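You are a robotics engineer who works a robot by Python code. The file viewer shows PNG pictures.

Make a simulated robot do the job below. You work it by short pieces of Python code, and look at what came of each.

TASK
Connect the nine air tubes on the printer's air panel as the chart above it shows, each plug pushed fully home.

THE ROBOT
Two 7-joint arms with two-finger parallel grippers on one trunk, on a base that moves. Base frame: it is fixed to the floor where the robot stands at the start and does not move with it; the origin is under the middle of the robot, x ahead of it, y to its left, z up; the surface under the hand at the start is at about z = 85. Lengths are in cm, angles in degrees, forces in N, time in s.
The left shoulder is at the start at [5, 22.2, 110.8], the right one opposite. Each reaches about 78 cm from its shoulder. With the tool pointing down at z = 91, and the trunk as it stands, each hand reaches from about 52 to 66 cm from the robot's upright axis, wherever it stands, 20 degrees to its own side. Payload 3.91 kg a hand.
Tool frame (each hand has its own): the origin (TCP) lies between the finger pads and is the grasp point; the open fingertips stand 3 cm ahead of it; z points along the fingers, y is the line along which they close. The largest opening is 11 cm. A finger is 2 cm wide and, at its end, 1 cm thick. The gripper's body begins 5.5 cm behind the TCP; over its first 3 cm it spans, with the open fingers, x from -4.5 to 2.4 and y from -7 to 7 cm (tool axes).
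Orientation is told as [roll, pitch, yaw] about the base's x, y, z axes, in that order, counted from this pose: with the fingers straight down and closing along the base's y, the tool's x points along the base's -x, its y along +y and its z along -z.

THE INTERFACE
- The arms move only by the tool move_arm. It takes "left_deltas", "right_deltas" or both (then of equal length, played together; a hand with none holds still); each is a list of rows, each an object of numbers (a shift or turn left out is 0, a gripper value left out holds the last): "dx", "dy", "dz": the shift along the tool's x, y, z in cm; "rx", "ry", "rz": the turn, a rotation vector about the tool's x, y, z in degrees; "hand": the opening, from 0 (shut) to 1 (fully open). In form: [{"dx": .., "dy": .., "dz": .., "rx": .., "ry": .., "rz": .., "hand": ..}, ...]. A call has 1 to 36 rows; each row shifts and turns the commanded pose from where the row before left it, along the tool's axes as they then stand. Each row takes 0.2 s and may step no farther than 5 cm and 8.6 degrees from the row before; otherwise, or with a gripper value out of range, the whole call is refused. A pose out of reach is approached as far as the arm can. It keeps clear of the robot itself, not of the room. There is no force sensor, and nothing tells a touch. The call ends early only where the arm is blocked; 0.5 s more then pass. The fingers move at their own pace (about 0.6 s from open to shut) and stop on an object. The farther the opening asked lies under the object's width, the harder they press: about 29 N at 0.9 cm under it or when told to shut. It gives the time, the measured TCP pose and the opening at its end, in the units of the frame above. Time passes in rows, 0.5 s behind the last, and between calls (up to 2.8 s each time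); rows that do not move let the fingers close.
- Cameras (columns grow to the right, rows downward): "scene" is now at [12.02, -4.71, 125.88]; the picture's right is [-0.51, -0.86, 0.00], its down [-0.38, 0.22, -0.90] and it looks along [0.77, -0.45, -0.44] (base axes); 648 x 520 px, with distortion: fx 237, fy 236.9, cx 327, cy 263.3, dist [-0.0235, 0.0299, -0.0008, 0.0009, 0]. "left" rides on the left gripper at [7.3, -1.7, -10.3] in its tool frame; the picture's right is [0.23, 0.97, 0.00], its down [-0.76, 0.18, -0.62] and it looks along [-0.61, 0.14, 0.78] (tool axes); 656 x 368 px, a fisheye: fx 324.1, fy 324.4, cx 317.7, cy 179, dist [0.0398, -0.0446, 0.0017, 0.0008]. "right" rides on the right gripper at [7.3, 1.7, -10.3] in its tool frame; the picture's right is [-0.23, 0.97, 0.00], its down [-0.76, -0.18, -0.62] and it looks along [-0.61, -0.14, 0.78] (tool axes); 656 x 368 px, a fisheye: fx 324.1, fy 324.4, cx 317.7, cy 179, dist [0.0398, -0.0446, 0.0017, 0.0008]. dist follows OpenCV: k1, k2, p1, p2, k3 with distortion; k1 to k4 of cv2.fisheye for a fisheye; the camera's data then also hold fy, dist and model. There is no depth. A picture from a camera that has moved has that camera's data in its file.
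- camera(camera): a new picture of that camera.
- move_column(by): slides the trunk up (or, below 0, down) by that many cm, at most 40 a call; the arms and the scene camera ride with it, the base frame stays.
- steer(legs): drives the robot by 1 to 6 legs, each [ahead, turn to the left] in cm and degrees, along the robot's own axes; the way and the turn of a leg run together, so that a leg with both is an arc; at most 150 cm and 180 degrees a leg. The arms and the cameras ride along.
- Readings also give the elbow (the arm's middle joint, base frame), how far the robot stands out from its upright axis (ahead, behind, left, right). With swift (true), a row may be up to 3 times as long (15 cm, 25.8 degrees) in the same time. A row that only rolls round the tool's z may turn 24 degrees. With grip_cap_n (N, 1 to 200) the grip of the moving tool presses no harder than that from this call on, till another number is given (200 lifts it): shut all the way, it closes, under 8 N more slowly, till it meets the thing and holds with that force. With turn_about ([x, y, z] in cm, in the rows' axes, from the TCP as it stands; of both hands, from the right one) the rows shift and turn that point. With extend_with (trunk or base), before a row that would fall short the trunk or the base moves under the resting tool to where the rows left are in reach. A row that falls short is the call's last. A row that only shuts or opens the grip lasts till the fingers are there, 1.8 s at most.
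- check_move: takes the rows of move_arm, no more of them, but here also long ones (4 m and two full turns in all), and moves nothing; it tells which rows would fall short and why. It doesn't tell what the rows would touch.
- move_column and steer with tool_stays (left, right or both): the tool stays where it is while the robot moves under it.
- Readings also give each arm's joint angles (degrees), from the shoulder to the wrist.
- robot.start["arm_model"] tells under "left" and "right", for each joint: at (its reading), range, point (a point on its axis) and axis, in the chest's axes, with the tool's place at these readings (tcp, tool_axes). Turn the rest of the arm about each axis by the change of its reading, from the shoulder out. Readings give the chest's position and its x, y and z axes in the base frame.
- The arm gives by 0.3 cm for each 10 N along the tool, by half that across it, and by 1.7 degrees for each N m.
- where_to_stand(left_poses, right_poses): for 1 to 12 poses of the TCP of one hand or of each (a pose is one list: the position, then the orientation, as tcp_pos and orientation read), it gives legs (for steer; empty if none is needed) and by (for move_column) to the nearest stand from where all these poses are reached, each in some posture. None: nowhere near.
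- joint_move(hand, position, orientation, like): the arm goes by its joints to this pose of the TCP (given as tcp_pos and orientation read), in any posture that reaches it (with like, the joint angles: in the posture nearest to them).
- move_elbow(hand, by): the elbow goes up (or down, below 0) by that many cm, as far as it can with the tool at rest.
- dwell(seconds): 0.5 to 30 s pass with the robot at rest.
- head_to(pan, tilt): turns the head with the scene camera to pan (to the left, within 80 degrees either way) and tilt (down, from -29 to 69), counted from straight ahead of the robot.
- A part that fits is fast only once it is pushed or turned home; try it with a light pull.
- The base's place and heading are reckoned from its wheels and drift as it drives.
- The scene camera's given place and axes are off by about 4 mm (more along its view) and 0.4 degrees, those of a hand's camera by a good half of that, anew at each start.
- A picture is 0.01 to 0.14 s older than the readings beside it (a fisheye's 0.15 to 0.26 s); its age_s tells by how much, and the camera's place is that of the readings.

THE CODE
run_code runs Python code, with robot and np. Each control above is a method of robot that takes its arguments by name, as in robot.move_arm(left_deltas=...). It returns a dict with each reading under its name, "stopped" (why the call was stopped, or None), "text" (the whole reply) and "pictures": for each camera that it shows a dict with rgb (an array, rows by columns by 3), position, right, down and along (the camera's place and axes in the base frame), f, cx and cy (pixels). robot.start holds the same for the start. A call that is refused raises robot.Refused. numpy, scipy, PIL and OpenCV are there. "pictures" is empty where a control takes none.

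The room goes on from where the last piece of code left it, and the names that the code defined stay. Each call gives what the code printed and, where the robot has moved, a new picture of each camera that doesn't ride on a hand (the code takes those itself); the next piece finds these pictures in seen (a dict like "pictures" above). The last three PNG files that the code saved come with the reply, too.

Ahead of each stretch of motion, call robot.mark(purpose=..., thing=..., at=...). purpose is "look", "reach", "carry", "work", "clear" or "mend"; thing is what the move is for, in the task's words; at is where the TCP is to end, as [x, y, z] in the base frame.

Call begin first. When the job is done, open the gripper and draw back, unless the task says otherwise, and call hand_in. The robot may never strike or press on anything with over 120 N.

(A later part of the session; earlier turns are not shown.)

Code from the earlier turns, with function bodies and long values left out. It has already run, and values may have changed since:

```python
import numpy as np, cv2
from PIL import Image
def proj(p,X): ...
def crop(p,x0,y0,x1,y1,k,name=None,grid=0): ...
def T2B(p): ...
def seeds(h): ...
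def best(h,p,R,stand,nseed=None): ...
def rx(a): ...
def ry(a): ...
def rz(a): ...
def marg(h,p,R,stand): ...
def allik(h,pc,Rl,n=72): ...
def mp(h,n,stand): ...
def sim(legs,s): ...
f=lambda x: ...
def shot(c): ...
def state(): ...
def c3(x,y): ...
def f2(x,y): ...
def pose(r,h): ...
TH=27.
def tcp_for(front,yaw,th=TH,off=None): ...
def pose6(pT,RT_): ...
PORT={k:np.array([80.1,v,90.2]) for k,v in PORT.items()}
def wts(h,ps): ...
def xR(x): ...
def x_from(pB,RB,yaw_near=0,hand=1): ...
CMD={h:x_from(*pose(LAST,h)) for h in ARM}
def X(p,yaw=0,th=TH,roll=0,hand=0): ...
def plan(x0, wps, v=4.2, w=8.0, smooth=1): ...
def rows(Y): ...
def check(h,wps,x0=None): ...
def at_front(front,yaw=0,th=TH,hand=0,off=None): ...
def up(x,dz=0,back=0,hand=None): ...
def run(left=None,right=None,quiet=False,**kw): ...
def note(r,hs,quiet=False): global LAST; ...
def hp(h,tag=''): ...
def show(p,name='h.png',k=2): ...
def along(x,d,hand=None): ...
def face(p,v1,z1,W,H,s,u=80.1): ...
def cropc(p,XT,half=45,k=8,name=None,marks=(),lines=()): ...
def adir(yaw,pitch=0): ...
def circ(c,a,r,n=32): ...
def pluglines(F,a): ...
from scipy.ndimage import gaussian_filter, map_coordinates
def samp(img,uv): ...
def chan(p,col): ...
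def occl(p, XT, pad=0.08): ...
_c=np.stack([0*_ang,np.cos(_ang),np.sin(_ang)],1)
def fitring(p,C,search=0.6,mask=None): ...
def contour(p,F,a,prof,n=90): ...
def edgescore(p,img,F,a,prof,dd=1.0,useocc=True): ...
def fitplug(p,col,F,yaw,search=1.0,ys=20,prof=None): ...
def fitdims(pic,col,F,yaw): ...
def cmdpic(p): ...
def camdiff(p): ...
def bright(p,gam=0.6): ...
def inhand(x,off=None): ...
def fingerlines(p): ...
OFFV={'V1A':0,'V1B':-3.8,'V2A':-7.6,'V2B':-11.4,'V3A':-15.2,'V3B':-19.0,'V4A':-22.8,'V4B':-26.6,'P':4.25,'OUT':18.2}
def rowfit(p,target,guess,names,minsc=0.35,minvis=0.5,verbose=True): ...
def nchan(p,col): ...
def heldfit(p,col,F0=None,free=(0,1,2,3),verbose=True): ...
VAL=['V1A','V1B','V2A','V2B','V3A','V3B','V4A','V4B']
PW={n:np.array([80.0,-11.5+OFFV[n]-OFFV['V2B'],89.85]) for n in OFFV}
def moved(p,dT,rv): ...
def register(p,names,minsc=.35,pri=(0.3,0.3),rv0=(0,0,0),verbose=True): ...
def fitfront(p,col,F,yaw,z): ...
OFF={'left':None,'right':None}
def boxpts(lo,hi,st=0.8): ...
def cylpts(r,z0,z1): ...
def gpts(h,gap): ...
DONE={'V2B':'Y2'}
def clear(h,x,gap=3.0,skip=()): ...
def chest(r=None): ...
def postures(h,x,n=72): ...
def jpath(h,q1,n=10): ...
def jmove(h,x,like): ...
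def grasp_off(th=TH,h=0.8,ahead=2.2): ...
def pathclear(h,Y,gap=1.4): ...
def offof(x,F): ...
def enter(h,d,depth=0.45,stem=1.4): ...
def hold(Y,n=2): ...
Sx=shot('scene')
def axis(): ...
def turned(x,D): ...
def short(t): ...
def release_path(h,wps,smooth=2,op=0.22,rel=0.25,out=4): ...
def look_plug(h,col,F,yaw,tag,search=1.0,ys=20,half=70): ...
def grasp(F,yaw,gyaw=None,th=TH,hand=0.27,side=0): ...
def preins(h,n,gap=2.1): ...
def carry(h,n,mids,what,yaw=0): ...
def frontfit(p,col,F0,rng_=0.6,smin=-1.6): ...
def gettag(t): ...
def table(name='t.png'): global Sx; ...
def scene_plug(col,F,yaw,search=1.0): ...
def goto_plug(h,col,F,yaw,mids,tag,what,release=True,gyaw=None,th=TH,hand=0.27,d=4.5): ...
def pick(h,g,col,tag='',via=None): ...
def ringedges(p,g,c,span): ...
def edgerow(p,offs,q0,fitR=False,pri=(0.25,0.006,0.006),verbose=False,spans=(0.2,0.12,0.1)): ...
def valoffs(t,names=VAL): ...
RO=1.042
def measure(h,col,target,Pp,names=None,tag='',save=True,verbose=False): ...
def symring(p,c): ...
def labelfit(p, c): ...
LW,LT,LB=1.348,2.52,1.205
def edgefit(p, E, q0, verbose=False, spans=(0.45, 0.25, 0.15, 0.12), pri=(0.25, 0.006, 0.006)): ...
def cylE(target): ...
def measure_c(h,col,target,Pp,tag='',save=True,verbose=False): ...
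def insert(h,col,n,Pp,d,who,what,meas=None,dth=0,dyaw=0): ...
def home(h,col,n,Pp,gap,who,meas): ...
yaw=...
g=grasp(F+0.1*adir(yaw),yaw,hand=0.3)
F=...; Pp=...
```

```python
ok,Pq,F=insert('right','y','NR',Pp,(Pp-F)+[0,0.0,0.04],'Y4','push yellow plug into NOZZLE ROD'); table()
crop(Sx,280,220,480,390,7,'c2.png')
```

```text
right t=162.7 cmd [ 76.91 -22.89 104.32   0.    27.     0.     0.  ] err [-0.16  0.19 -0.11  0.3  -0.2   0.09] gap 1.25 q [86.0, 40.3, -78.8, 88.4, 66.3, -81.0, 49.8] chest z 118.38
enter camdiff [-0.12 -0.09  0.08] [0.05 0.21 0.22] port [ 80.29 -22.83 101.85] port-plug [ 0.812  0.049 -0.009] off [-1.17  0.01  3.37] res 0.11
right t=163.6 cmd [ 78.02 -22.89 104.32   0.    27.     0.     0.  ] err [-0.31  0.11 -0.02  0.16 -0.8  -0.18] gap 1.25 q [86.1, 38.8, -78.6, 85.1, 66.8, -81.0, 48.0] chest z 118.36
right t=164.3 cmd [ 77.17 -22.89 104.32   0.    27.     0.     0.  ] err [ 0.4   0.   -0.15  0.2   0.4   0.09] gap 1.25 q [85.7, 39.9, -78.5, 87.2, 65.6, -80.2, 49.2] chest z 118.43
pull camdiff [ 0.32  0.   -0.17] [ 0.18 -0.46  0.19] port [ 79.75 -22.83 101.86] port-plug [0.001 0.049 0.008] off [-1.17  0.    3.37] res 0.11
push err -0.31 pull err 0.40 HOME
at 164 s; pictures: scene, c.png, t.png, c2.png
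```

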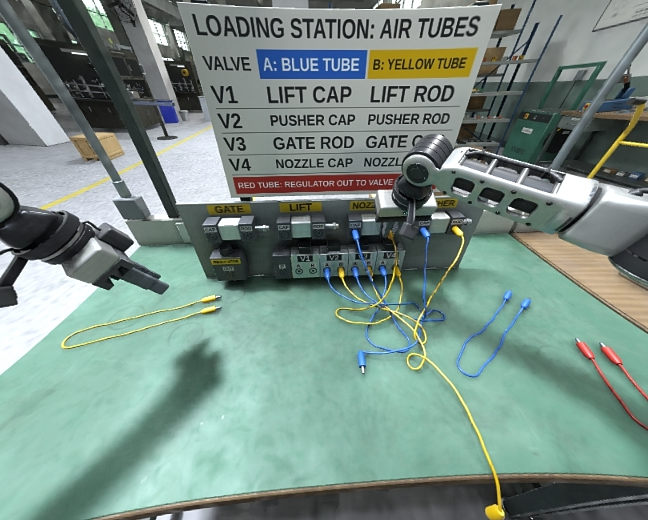

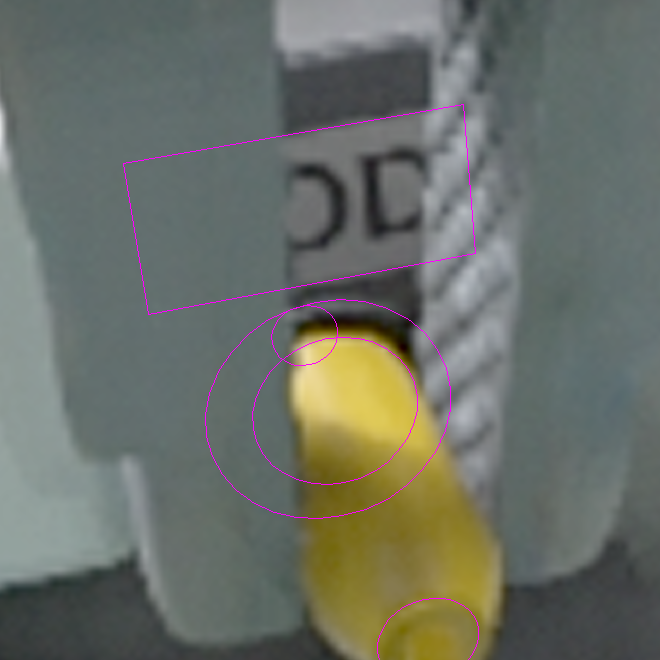

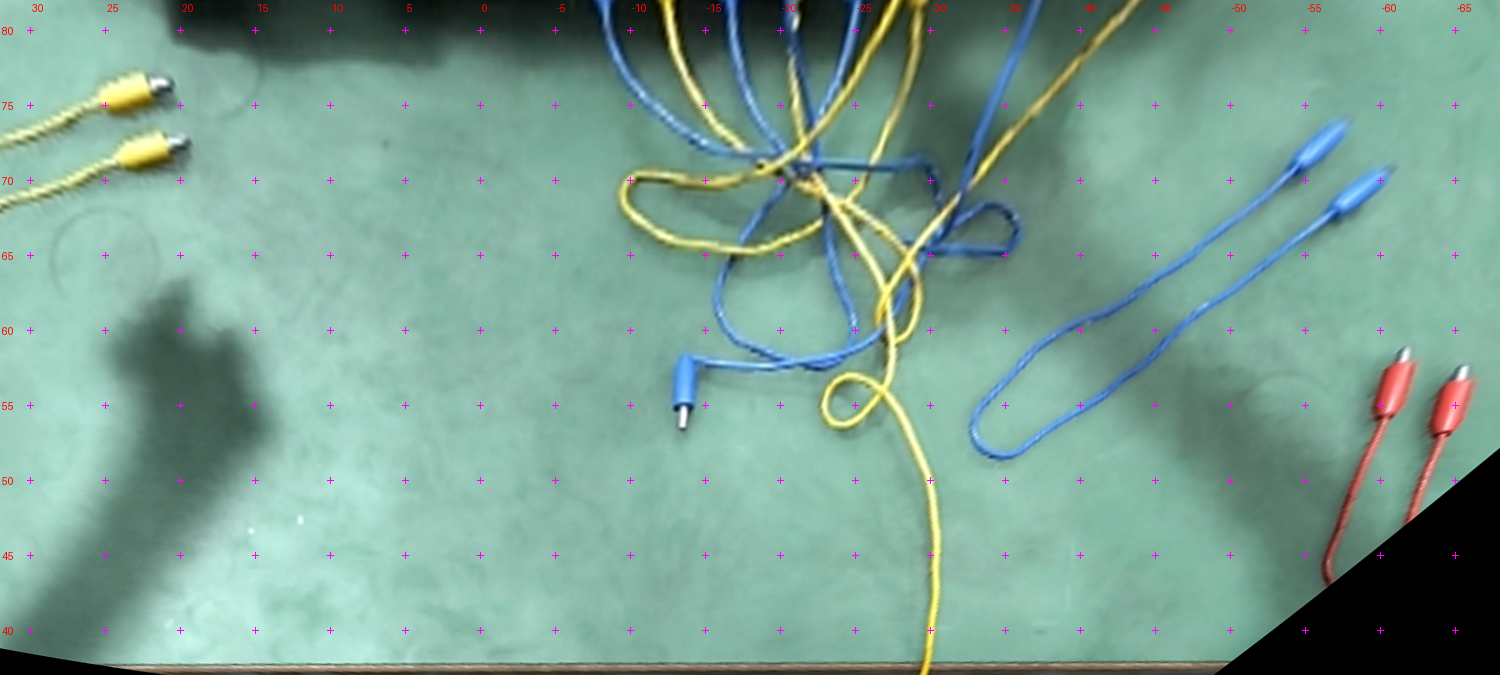

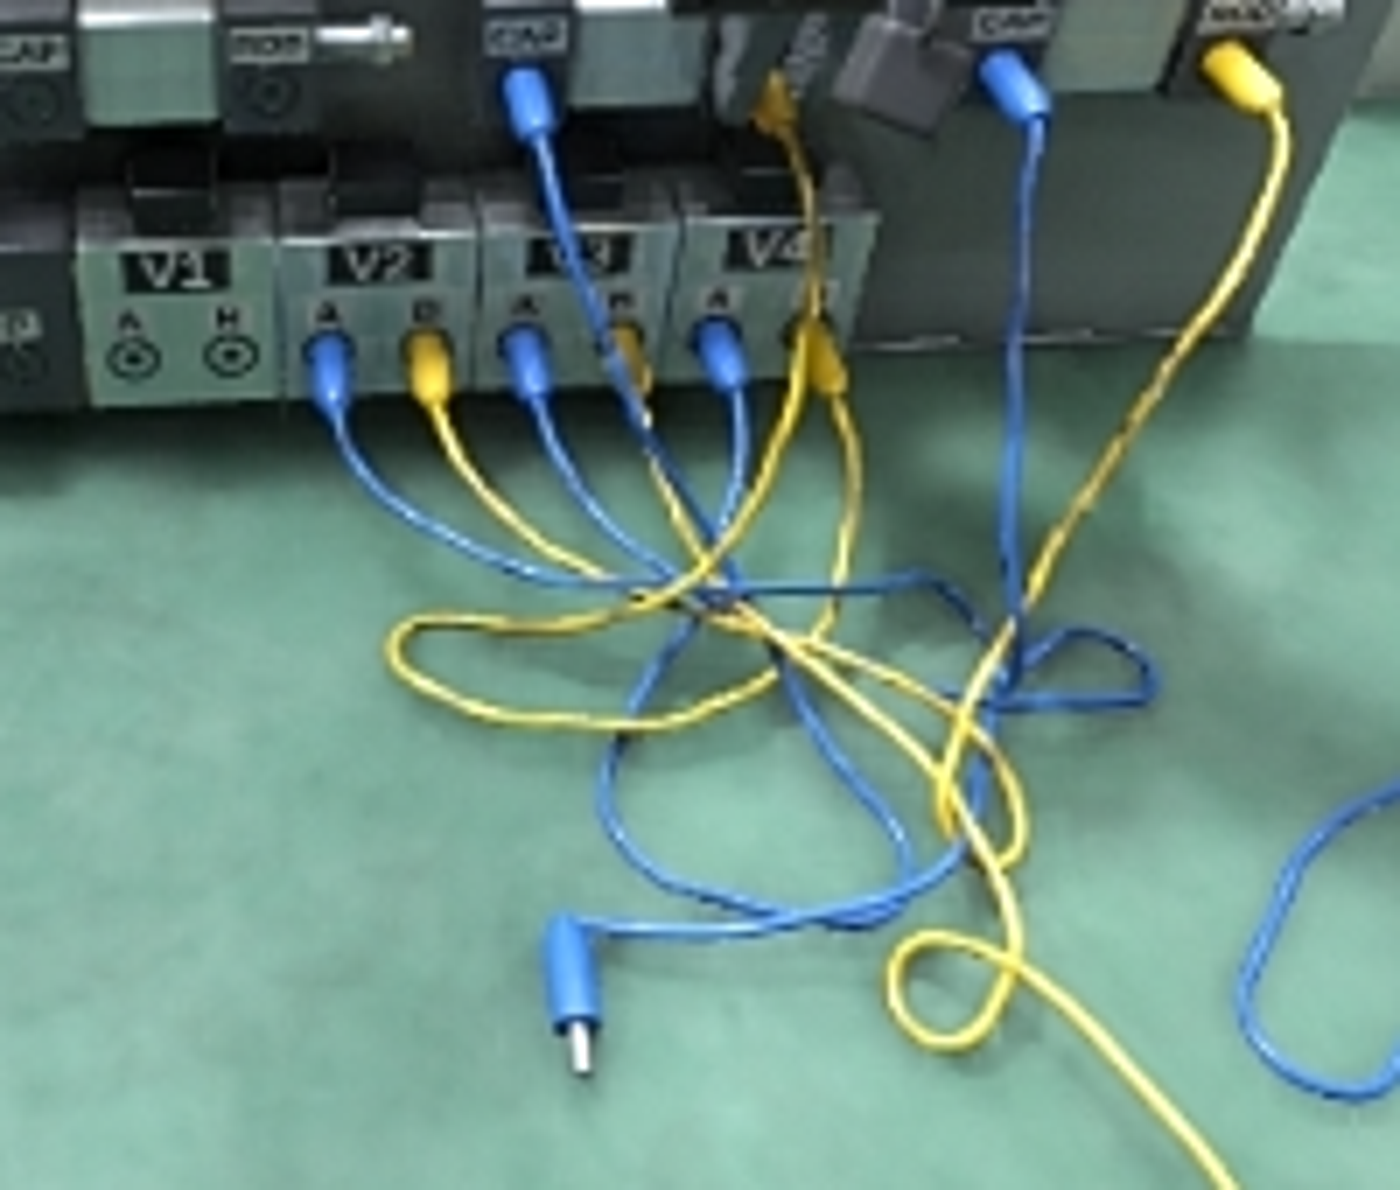

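```python
F,yaw=scene_plug('r',[57.5,-61.2],-15); F=F+[-0.5,0.2,0]
F,yaw=goto_plug('right','r',F,yaw,[X([66,-29,110],-4,TH,0,.25),X([55,-52,103],-12,TH,0,.27)],'Ra','first plug of the red tube (P)')
```

```text
scene [ 57.35 -61.31  85.85] -18.6 7.3
20 (3.09, 'NR', 0) 16 rows: every row is in reach
right t=169.0 cmd [ 52.38 -59.6   92.08 -18.61  27.     0.     0.27] err [-0.01  0.1   0.16 -0.09  0.    0.09] gap 2.88 q [69.9, 109.1, -92.5, 108.7, 75.6, -43.0, 28.8] chest z 117.54
plug [ 56.73 -61.08  85.7 ] -16.9 6.33 camdiff (array([0.09, 0.08, 0.16]), array([ 0.05, -0.01, -0.18]))
at 169 s; pictures: scene, h.png, c.png
```

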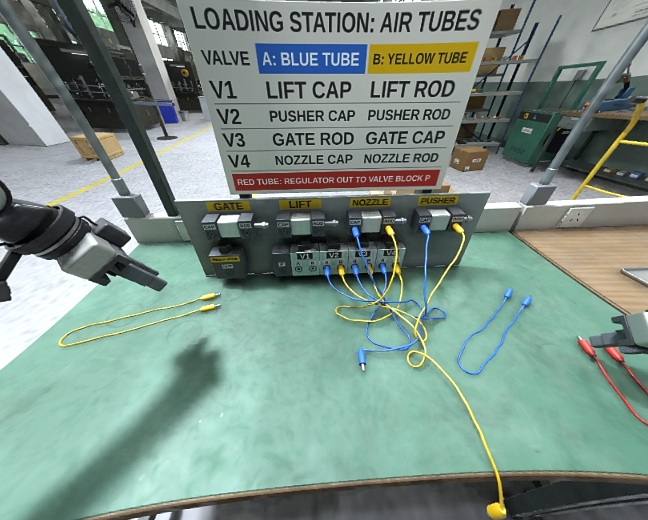

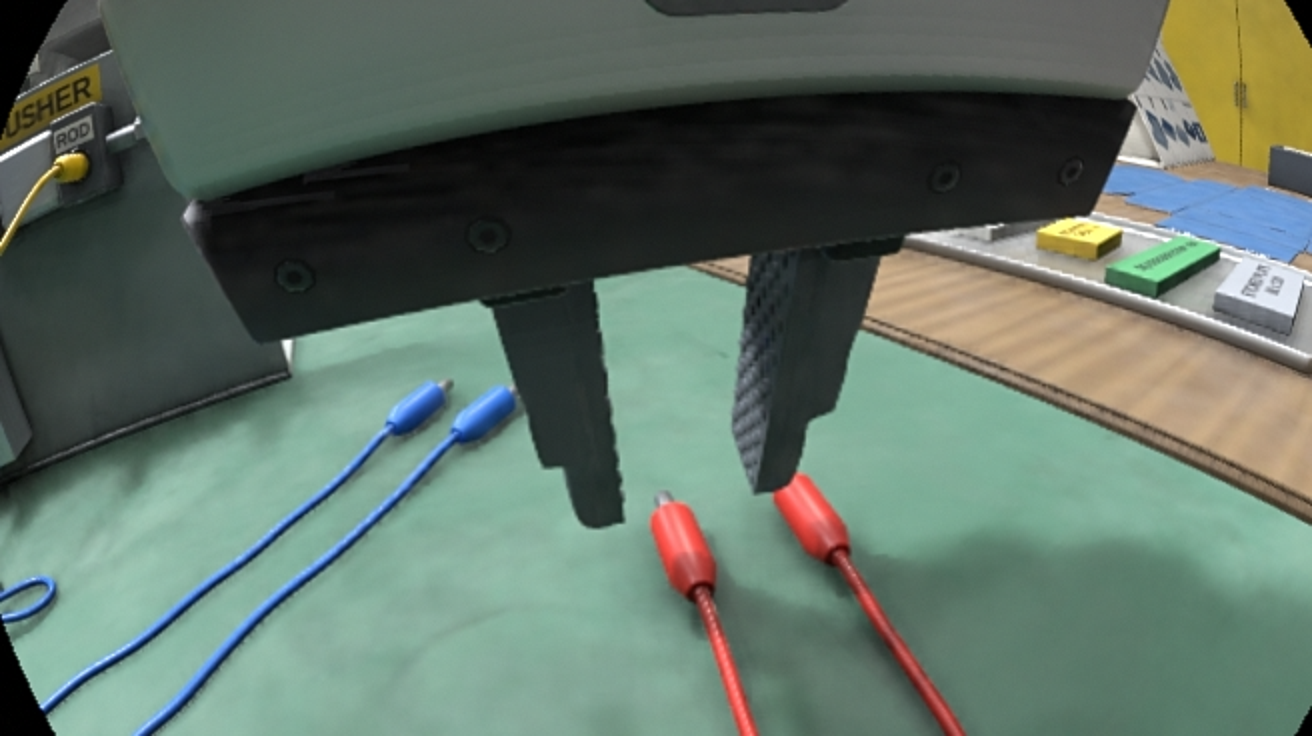

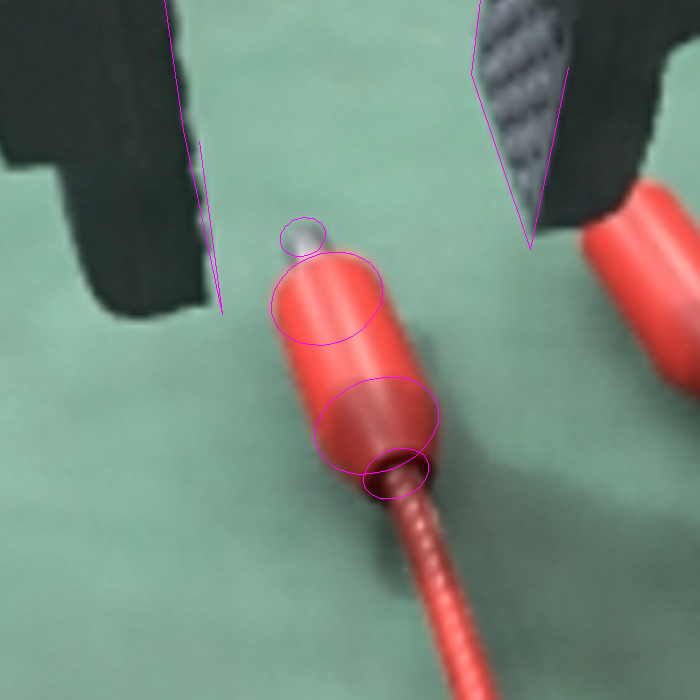

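```python
g=grasp(F+0.1*adir(yaw),yaw)
ok=pick('right',g,'r','Ra')
PW['P'][1]=4.1; PW['OUT'][1]=18.25; PORT['P']=PW['P'].copy(); PORT['OUT']=PW['OUT'].copy()
pi=preins('right','P')
for th,yw in ((40,20),(50,35),(60,45)):
    w=[(X([54,-62,100],-12,TH),3),X([53.5,-62,122],yw*.3,th*.9),X([53.5,-56,128],yw*.6,th),X([54,-30,128],yw,th),X([55,-4,127],yw,th),X([56,2,121],yw*.8,th*.9),X([63,4,106],yw*.3,32),X([70.5,4.2,97.5],2,TH),up(pi,.8,1.2),pi,up(pi,0,-2.7)]
    print(th,yw,short(check('right',w)))
```

```text
right t=170.4 cmd [ 54.27 -60.33  88.07 -16.94  27.     0.     0.  ] err [-0.04 -0.03  0.09 -0.31 -0.2   0.  ] gap 1.28 q [67.5, 102.3, -96.6, 101.0, 75.4, -36.2, 27.7] chest z 117.53
camdiff [ 0.02 -0.14  0.22] [ 0.12  0.08 -0.21]
OFF [-1.45  0.03  3.51] along 0.21 ok True
40 20 18 rows: every row is in reach
50 35 18 rows: every row is in reach
60 45 18 rows: every row is in reach
at 170 s; pictures: scene, g.png
```

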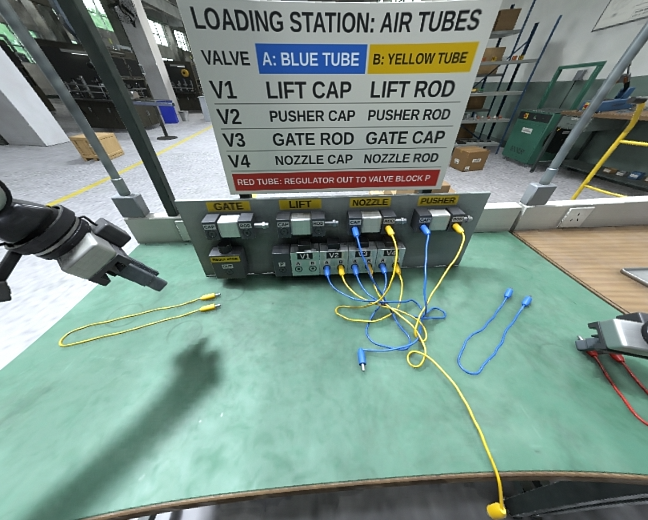

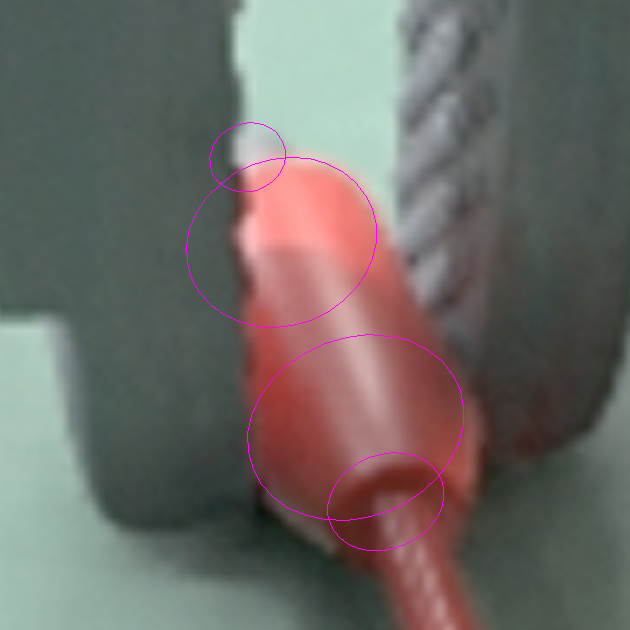

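```python
w=[(X([54,-62,98],-12,TH),3.5),X([53.5,-62,118],8,42),X([53.5,-56,124.5],18,45),(X([54,-30,125.5],30,45),3.8),(X([55,-5,125],30,45),3.8),(X([55.5,1.5,119.5],25,42),3),(X([62,3,114],16,37),3),X([68,4,105.5],7,31),X([71,4.2,97.5],1,TH),(up(pi,.8,1.2),3),(pi,1.5)]
Y=plan(CMD['right'],w,smooth=3); c=check('right',w+[up(pi,0,-2.7)]); print(len(Y),pathclear('right',Y),short(c))
if 'every row' in c:
    robot.mark(purpose='carry',thing='red plug to valve block P',at=list(T2B(up(pi,0,-2.1)[:3])))
    r=run(right=hold(Y,2))
    p=hp('right','P pre'); pc_=cmdpic(p); show(bright(p,.7)); table()
    q=edgerow(pc_,valoffs('V1A'),PW['V1A'],verbose=True,spans=(.3,.2,.12,.1)); print(q)
    Image.fromarray(face(bright(pc_,.6),23,95,30*50,8*50,50,u=q[0])).save('f.png')
```

```text
41 (2.67, 'valves', 40) 19 rows: every row is in reach
right t=179.4 cmd [75.12  4.07 92.4   0.   27.    0.    0.  ] err [ 0.04  0.08 -0.11  0.05 -0.2   0.  ] gap 1.28 q [79.5, -4.9, -91.0, 56.8, 56.1, -73.5, 69.5] chest z 117.91
{'V1B': 60, 'V2A': 35, 'V2B': 32, 'V3A': 21, 'V3B': 24, 'V4A': 22, 'V4B': 22} rms 0.32 yaw -0.03 slope -0.02 R 1.042
[80.1153017  -0.20501594 90.05391025 -0.00060152 -0.00031389  1.04179988]
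at 179 s; pictures: scene, h.png, t.png, f.png
```

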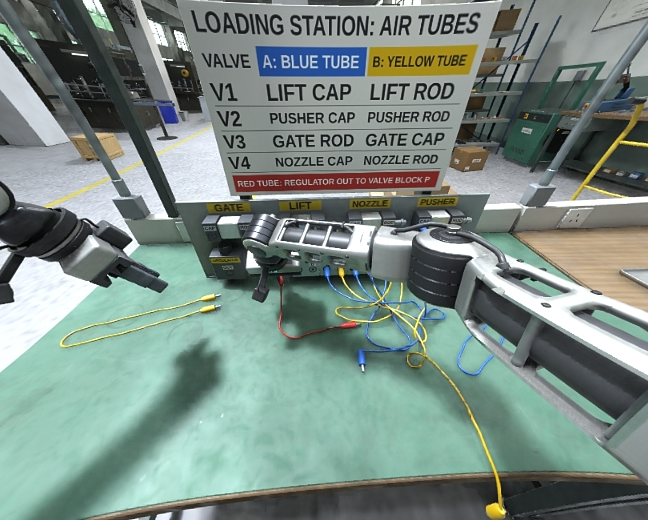

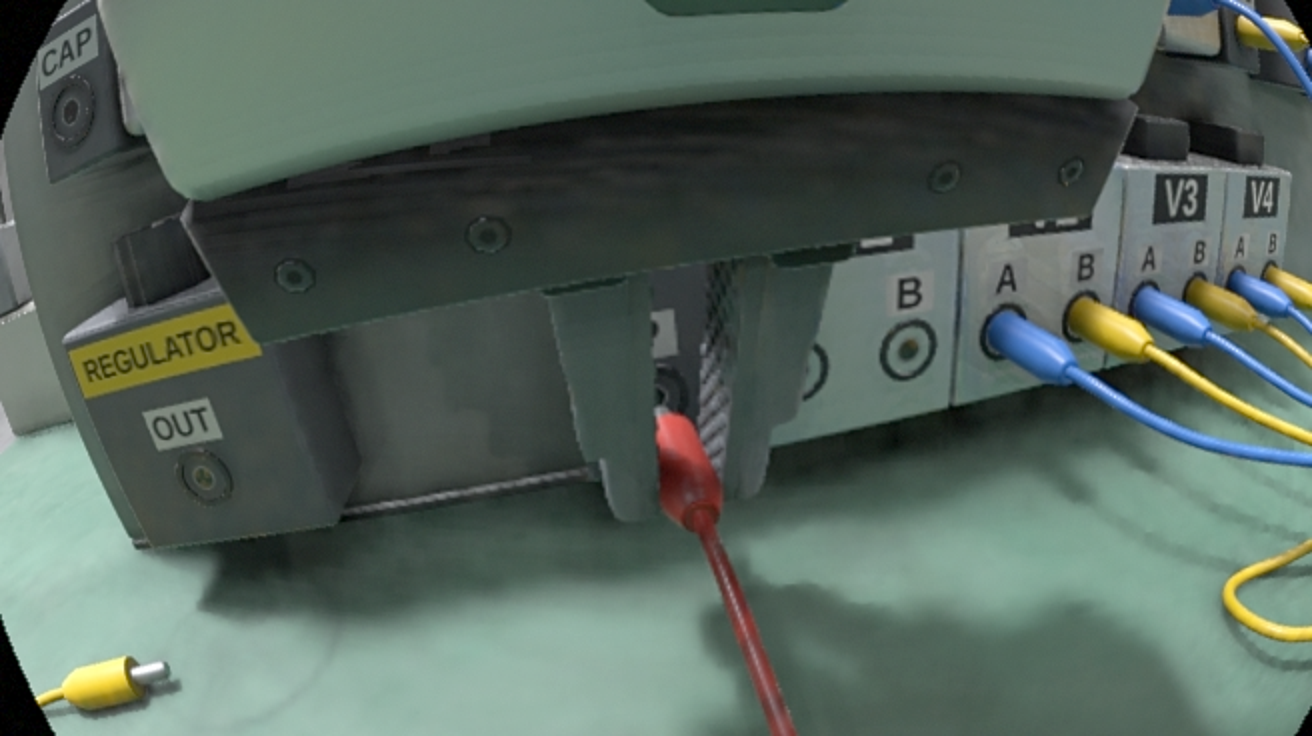

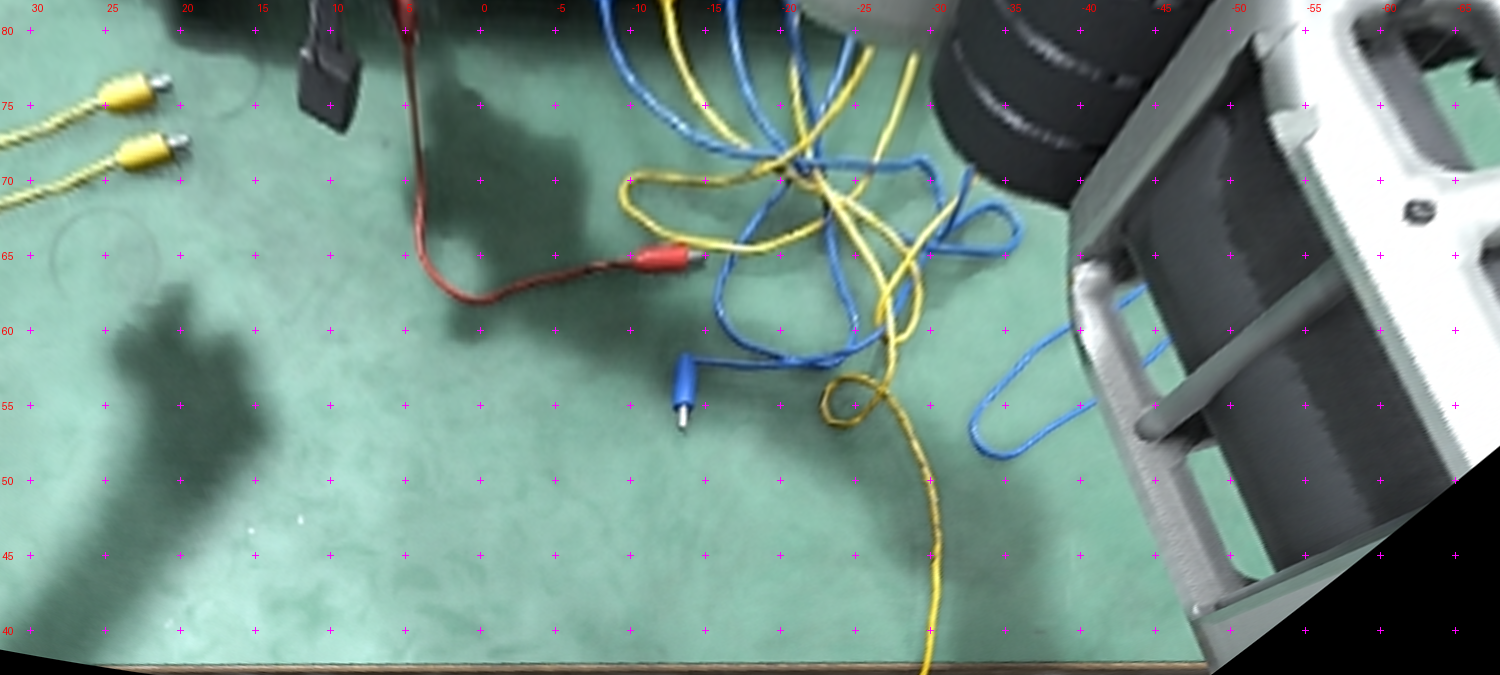

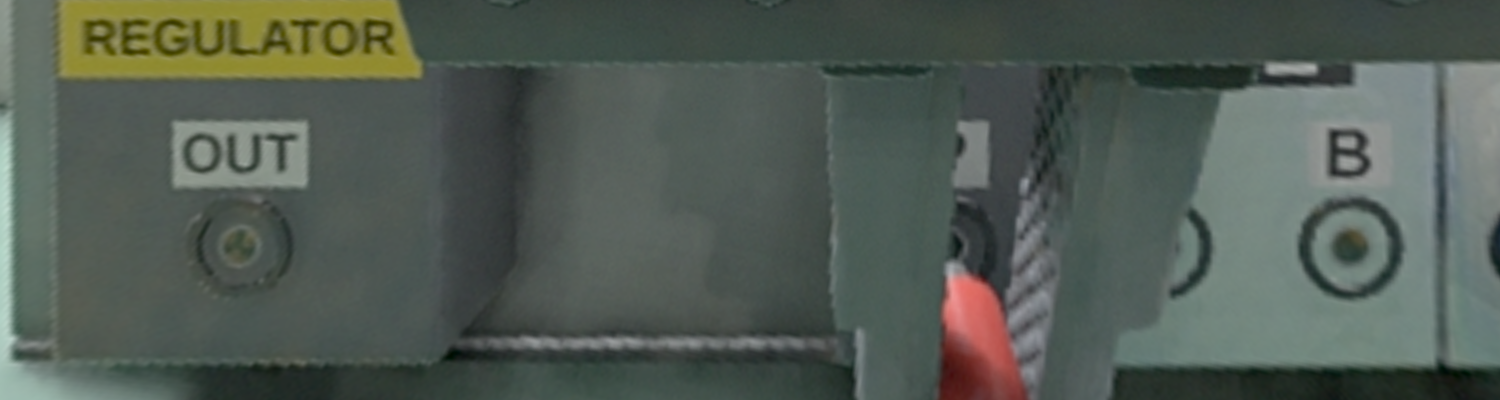

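```python
def labeledges(p,c,hw):
    g=gaussian_filter(chan(p,'g'),0.5); c=np.array(c,float)
    def edge(A,Bs,dr,sgn):
        t=np.arange(-.35,.351,.01); V=np.mean([samp(g,proj(p,T2B(c+A+b+np.outer(t,dr)))) for b in Bs],0); G=sgn*(V[12:]-V[:-12]); return t[6:-6][G.argmax()]
    V_=np.array([0,1.,0]); Z_=np.array([0,0,1.]); zs=[Z_*z for z in np.linspace(1.3,2.4,12)]; vs=[V_*v for v in np.linspace(-hw+.2,hw-.2,20)]
    return np.array([hw+edge(V_*hw,zs,V_,-1),-hw+edge(-V_*hw,zs,V_,1),2.5+edge(Z_*2.5,vs,Z_,-1),1.2+edge(Z_*1.2,vs,Z_,1)])
for t,G0 in (('V2A pre',[80.13,-.24,89.92]),('Y2b pre',[80.1,-.1,89.95]),('V2B pre',[80.1,-.07,90]),('Y2a pre',[80.1,-.1,89.95]),('P pre',[80.1,-.2,90.05])):
    q_=cmdpic(gettag(t)); q=edgerow(q_,valoffs('V1A'),G0,spans=(.3,.2,.12,.1))
    for n,o,hw in (('P',4.2,.85),('OUT',18.4,1.35)):
        if t=='P pre' and n=='P': continue
        c=q[:3]+[-q[3]*o,o,q[4]*o]; s=symring(q_,c); l=labeledges(q_,c,hw)
        print(t,n,'ring',(s-c+[0,o,0]).round(2),'label centre %.2f width %.2f top %.2f bot %.2f'%(o+l[:2].mean(),l[0]-l[1],l[2],l[3]))
```

```text
V2A pre P ring [0.   4.26 0.01] label centre 4.28 width 1.71 top 2.53 bot 1.22
V2A pre OUT ring [ 0.   18.34  0.04] label centre 18.48 width 2.93 top 2.40 bot 1.30
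Y2b pre P ring [ 0.    4.28 -0.  ] label centre 4.29 width 1.71 top 2.47 bot 1.20
Y2b pre OUT ring [ 0.   18.39  0.01] label centre 18.45 width 2.74 top 2.50 bot 1.19
V2B pre P ring [ 0.    4.27 -0.1 ] label centre 4.28 width 1.72 top 2.53 bot 1.21
V2B pre OUT ring [ 0.   18.37  0.  ] label centre 18.51 width 2.76 top 2.54 bot 1.20
Y2a pre P ring [0.   4.3  0.02] label centre 4.31 width 1.73 top 2.56 bot 1.22
Y2a pre OUT ring [ 0.   18.45  0.  ] label centre 18.54 width 2.77 top 2.56 bot 1.22
P pre OUT ring [ 0.   18.4   0.03] label centre 18.42 width 2.70 top 2.53 bot 1.22
at 179 s; pictures: none, as the robot has not moved
```

```python
OFFV['P']=4.285; OFFV['OUT']=18.42
def lowE(target):
    off=[];nr=[];nm=[]
    for n,hw in (('P',.855),('OUT',1.35)):
        v=OFFV[n]-OFFV[target]
        for s in np.linspace(-hw+.15,hw-.15,12): off+=[[0,v+s,LT],[0,v+s,LB]]; nr+=[[0,0,1],[0,0,-1]]; nm+=[n,n]
        for z in np.linspace(LB+.15,LT-.15,10): off+=[[0,v+hw,z],[0,v-hw,z]]; nr+=[[0,1,0],[0,-1,0]]; nm+=[n,n]
    for n in VAL:
        for c in _c: off.append(np.array([0,OFFV[n]-OFFV[target],0])+RO*c); nr.append(-c); nm.append(n)
    return np.array(off,float),np.array(nr,float),np.array(nm)
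def measure_l(h,col,target,Pp,tag='',save=True,verbose=False):
    p=hp(h,target+' '+tag); pc_=cmdpic(p); Pp=np.array(Pp,float); ds=[]
    for n in VAL+['P','OUT']:
        if n not in DONE and n!=target and abs(OFFV[n]-OFFV[target])<24:
            c=Pp+[0,OFFV[n]-OFFV[target],0]; o=fitring(pc_,c)
            if o is not None and o[1]>0.4 and o[2]>0.7: ds.append(o[0]-c)
    if ds and target!='OUT': Pp=Pp+np.median(ds,0)
    Pp=edgefit(pc_,lowE(target),Pp,verbose,spans=(0.35,0.25,0.18,0.12,0.1))[:3]
    F,res,k=frontfit(pc_,col,inhand(p['cmd'],OFF[h])); F=F-[0.06,0,0]
    print(tag,'camdiff',*camdiff(p),'port',Pp.round(2),'port-plug',(Pp-F).round(3),'off',offof(p['cmd'],F).round(2),'res %.2f'%res)
    hw={'P':.855,'OUT':1.35}.get(target,.85); lab=Pp+np.array([[0,hw,LB],[0,hw,LT],[0,-hw,LT],[0,-hw,LB],[0,hw,LB]])
    if save: cropc(bright(pc_,.5),F+[0,0,.8],name='c.png',half=55,k=6,lines=pluglines(F,adir(0))[:1]+pluglines(F,adir(0))[2:]+[circ(Pp,adir(0),1.04),lab])
    return p,Pp,F
p,Pp,F=measure_l('right','r','P',[80.115,4.08,90.05],tag='pre2',verbose=True)
```

```text
{np.str_('P'): 11, np.str_('OUT'): 44, np.str_('V1A'): 0, np.str_('V1B'): 48, np.str_('V2A'): 32, np.str_('V2B'): 30, np.str_('V3A'): 20, np.str_('V3B'): 21, np.str_('V4A'): 18, np.str_('V4B'): 16} med 0.36 yaw -0.05 slope -0.01
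pre2 camdiff [ 0.13 -0.03  0.11] [0.08 0.05 0.05] port [80.12  4.08 90.06] port-plug [ 2.193 -0.002  0.128] off [-1.38  0.01  3.47] res 0.07
at 179 s; pictures: c.png
```

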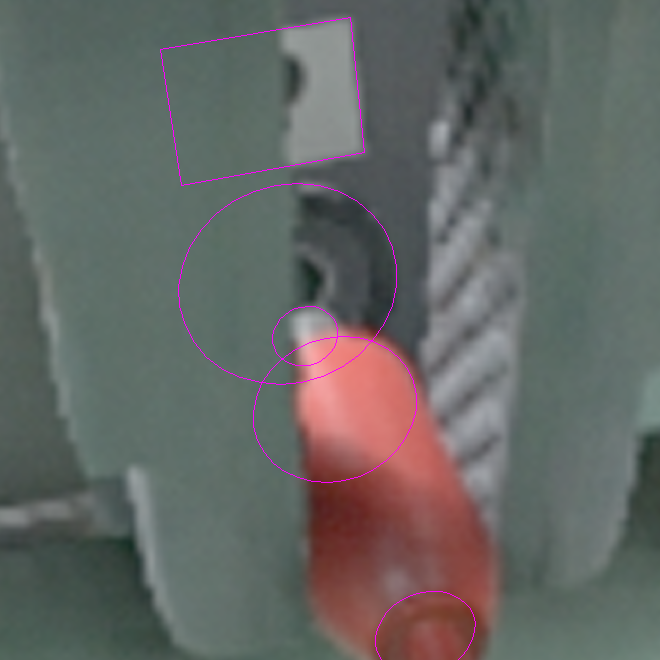

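```python
ok,Pq,F=insert('right','r','P',Pp,(Pp-F)+[0,0,0.01],'R','push red plug into valve block P',meas=measure_l); table()
print(ok,Pq,F,CMD)
```

```text
right t=180.7 cmd [76.51  4.07 92.54  0.   27.    0.    0.  ] err [-0.03  0.02  0.    0.01 -0.4  -0.09] gap 1.28 q [79.6, -6.8, -90.2, 51.3, 57.0, -72.4, 66.1] chest z 117.9
enter camdiff [-0.11 -0.03  0.15] [ 0.    0.44 -0.03] port [80.31  4.09 90.12] port-plug [0.98  0.013 0.052] off [-1.39  0.01  3.48] res 0.09
right t=181.7 cmd [77.79  4.07 92.54  0.   27.    0.    0.  ] err [-0.34  0.15 -0.04 -0.09 -0.7  -0.09] gap 1.28 q [79.5, -8.9, -89.4, 45.8, 57.7, -71.3, 62.6] chest z 117.87
right t=182.4 cmd [76.94  4.07 92.54  0.   27.    0.    0.  ] err [ 0.48  0.12 -0.09  0.2   0.1   0.09] gap 1.28 q [79.4, -7.5, -89.7, 48.7, 56.6, -71.1, 64.3] chest z 118.01
pull camdiff [ 0.55 -0.01 -0.11] [ 0.21 -0.24  0.04] port [79.69  4.09 90.13] port-plug [-0.038  0.016  0.061] off [-1.36 -0.    3.46] res 0.09
push err -0.34 pull err 0.48 HOME
True [79.69455056  4.08709154 90.12939988] [79.73279465  4.07081936 90.06802009] {'left': array([ 63.  ,  25.  , 104.  , -45.  ,  27.  ,   0.  ,   0.27]), 'right': array([76.94382194,  4.07119002, 92.53503016,  0.        , 27.        ,  0.        ,  0.        ])}
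at 182 s; pictures: scene, c.png, t.png
```

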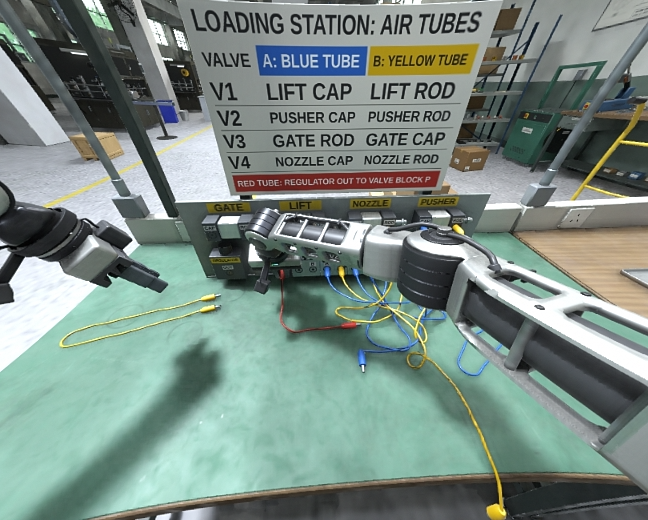

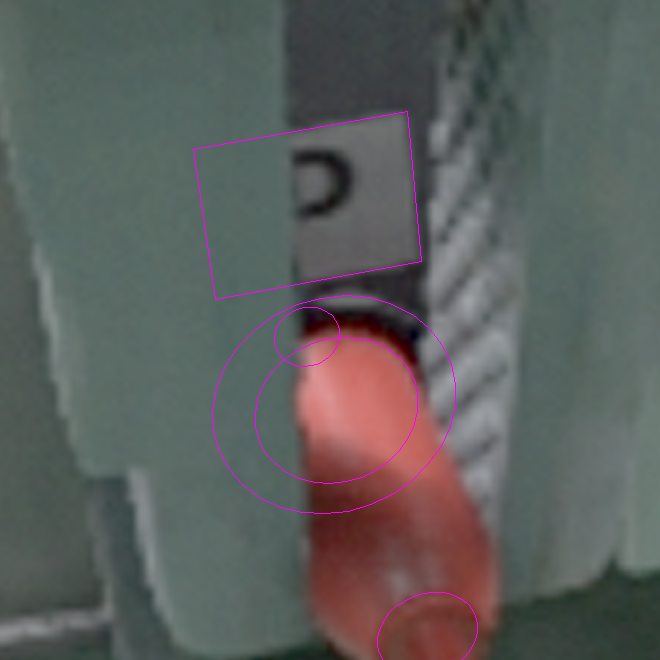

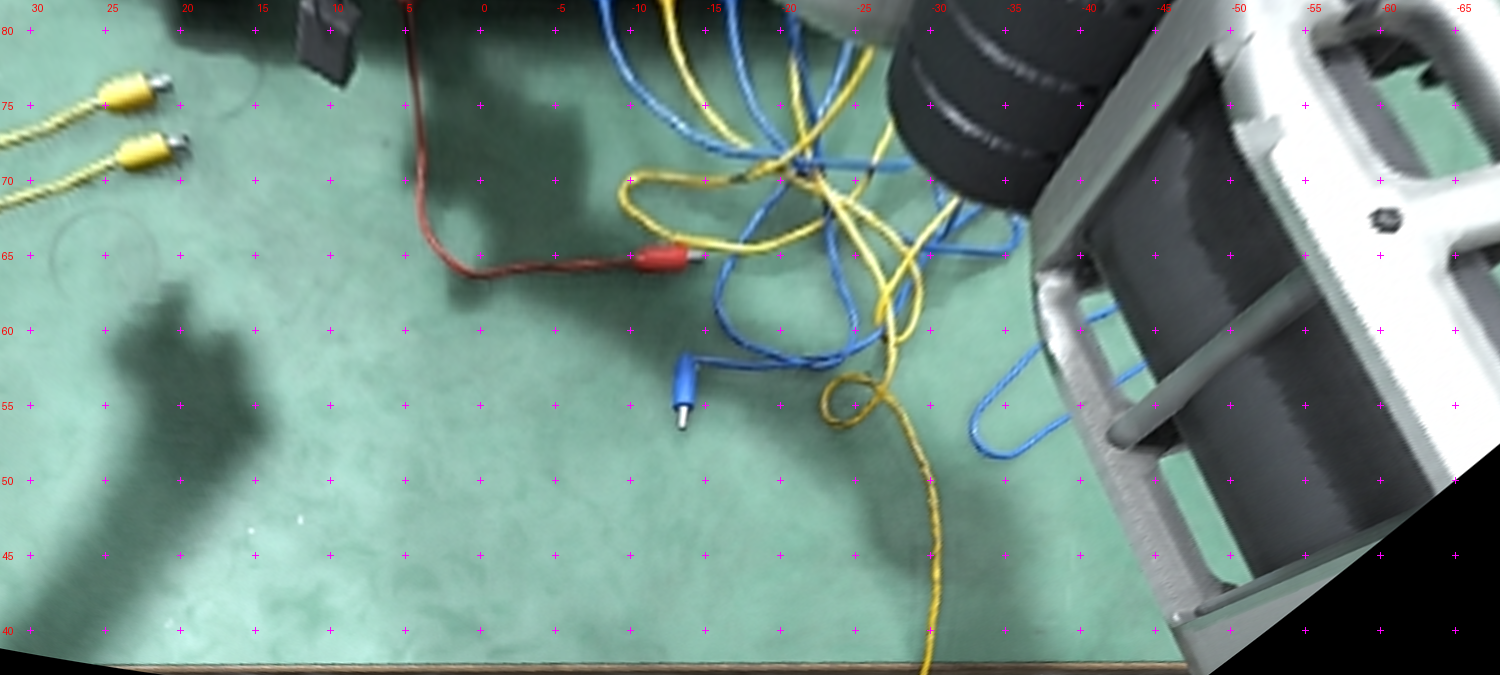

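```python
DONE['P']=True
import inspect
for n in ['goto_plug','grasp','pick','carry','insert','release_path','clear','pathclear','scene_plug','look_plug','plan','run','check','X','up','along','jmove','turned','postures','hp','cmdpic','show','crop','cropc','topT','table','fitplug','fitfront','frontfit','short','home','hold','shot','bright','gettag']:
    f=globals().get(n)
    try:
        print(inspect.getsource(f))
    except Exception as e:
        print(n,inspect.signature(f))
print(DONE,OFF,CMD)
```

```text
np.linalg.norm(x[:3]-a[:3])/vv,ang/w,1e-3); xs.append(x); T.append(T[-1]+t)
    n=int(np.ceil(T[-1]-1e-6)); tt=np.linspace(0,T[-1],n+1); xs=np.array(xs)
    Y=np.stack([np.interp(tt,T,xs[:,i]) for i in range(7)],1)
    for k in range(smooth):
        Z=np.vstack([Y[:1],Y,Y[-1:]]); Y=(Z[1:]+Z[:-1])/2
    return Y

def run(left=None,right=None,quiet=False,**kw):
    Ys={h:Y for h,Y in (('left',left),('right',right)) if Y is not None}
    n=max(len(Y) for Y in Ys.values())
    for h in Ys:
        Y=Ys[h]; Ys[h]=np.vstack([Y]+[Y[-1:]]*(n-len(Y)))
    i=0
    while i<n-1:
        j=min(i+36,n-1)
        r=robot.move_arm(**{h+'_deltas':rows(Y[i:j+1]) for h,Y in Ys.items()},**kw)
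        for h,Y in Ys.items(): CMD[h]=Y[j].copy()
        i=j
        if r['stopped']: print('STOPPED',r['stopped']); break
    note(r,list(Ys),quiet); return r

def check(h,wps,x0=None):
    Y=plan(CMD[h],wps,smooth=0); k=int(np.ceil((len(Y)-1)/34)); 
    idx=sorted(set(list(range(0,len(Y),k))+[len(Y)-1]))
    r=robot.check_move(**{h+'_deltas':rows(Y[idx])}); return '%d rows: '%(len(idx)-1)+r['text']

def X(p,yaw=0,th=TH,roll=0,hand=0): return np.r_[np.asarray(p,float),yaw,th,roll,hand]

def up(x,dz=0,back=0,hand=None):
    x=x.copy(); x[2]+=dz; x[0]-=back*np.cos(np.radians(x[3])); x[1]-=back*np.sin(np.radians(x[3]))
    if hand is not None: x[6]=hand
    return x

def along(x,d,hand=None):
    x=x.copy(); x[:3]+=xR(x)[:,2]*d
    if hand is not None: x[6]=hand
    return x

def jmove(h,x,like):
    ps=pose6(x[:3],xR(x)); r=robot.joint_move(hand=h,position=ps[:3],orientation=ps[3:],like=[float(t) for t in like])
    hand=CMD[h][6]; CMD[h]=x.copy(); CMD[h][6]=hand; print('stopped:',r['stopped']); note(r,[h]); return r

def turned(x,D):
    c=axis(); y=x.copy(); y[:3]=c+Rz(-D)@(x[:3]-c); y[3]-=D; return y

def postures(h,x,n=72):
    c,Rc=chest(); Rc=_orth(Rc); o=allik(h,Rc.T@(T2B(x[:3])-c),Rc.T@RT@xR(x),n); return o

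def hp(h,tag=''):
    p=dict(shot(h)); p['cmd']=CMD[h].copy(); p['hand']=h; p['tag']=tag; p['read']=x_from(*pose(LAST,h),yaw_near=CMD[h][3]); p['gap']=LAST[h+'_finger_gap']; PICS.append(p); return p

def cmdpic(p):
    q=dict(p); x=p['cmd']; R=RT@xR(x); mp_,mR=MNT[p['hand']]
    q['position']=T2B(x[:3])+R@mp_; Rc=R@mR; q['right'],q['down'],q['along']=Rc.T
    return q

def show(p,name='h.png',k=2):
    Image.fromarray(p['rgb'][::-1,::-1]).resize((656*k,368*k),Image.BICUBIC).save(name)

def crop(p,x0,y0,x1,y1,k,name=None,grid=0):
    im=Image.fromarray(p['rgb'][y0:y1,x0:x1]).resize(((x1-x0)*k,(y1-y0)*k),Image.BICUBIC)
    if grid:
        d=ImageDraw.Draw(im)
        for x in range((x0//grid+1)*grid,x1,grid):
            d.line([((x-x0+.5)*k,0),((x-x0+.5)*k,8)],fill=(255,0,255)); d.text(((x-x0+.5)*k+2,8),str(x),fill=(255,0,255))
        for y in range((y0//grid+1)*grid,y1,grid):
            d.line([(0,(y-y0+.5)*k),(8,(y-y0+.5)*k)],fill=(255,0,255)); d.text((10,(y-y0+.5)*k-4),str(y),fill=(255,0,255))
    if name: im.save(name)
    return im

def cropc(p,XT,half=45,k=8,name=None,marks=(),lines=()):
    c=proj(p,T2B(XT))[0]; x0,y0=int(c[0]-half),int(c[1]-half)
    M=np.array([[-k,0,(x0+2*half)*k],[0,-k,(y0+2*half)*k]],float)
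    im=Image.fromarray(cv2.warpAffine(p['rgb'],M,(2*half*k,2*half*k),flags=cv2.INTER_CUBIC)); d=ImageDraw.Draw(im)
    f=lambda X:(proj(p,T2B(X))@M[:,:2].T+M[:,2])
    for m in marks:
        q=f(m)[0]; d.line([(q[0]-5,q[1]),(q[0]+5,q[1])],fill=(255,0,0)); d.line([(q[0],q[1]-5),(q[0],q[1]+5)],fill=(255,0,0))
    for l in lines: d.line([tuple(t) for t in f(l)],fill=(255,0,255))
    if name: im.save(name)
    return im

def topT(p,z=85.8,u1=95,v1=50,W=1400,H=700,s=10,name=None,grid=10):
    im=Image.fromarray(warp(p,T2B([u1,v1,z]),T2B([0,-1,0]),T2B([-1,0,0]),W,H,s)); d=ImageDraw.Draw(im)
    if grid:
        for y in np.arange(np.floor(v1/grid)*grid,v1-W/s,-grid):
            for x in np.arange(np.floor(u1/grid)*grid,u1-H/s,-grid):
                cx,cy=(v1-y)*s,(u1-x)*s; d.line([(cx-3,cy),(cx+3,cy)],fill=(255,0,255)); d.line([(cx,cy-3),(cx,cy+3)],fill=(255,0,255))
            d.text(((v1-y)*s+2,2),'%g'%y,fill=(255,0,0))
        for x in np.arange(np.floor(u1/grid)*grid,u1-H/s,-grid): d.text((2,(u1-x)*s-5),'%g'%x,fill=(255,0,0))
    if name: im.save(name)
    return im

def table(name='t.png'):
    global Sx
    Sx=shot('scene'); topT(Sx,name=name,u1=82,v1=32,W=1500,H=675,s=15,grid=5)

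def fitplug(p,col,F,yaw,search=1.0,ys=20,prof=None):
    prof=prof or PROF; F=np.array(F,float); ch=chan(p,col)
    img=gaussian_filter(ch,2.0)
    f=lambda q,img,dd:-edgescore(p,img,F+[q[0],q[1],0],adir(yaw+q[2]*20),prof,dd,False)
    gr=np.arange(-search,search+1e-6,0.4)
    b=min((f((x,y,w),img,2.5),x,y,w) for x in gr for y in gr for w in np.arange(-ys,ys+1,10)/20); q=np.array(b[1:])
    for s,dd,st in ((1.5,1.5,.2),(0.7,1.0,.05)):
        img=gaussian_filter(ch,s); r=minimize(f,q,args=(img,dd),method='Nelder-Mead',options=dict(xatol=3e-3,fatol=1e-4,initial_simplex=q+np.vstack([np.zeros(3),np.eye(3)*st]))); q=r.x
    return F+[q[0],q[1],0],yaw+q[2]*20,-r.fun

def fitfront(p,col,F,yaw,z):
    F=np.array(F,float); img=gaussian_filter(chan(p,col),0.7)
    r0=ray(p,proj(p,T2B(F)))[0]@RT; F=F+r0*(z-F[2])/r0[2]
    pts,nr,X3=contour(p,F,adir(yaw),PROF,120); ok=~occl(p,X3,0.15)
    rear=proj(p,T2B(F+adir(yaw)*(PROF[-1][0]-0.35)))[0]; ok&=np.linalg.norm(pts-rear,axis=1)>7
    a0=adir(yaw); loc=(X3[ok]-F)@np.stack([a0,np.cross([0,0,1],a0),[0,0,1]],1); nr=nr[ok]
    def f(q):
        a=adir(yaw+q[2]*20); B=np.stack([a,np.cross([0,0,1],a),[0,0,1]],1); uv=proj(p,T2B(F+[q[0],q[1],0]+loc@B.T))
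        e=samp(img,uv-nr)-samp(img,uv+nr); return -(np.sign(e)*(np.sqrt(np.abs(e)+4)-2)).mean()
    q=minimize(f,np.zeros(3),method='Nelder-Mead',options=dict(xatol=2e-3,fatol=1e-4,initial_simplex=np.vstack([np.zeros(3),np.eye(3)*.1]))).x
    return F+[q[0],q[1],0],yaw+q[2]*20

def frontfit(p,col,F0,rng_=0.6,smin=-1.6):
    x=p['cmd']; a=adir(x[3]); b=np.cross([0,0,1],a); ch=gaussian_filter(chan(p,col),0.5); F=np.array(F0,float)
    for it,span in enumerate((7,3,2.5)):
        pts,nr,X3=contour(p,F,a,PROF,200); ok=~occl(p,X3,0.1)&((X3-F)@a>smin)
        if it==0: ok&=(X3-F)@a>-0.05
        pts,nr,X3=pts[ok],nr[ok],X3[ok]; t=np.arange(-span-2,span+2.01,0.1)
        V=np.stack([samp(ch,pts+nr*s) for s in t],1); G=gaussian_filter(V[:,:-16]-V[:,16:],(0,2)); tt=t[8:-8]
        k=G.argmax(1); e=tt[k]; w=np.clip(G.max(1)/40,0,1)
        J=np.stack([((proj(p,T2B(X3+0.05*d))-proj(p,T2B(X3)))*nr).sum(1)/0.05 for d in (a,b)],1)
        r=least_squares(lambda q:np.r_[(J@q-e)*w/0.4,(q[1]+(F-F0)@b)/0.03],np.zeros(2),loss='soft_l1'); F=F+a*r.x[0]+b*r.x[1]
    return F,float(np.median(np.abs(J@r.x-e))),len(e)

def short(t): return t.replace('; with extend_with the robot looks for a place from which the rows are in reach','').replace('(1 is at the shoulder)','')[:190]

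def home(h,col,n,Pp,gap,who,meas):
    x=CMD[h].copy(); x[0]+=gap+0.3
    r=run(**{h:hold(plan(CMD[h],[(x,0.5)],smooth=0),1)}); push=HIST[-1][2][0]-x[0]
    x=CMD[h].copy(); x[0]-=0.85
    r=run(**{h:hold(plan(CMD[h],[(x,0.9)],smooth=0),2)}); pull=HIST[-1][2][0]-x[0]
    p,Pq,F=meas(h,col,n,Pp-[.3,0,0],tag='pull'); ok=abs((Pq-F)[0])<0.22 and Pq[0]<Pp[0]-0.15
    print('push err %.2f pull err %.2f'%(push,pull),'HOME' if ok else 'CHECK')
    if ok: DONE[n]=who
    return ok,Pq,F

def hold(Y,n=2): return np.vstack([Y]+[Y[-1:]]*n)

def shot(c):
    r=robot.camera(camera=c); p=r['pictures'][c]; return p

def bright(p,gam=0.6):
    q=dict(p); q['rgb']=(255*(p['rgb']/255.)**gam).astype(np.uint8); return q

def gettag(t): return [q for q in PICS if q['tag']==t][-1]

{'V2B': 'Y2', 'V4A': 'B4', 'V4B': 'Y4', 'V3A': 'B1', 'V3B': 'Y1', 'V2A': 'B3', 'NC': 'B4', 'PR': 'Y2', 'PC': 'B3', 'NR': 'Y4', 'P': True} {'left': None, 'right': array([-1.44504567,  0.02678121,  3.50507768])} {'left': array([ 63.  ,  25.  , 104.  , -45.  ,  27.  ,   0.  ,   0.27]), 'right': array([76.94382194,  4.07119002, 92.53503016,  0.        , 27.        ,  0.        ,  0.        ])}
at 182 s; pictures: none, as the robot has not moved
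```

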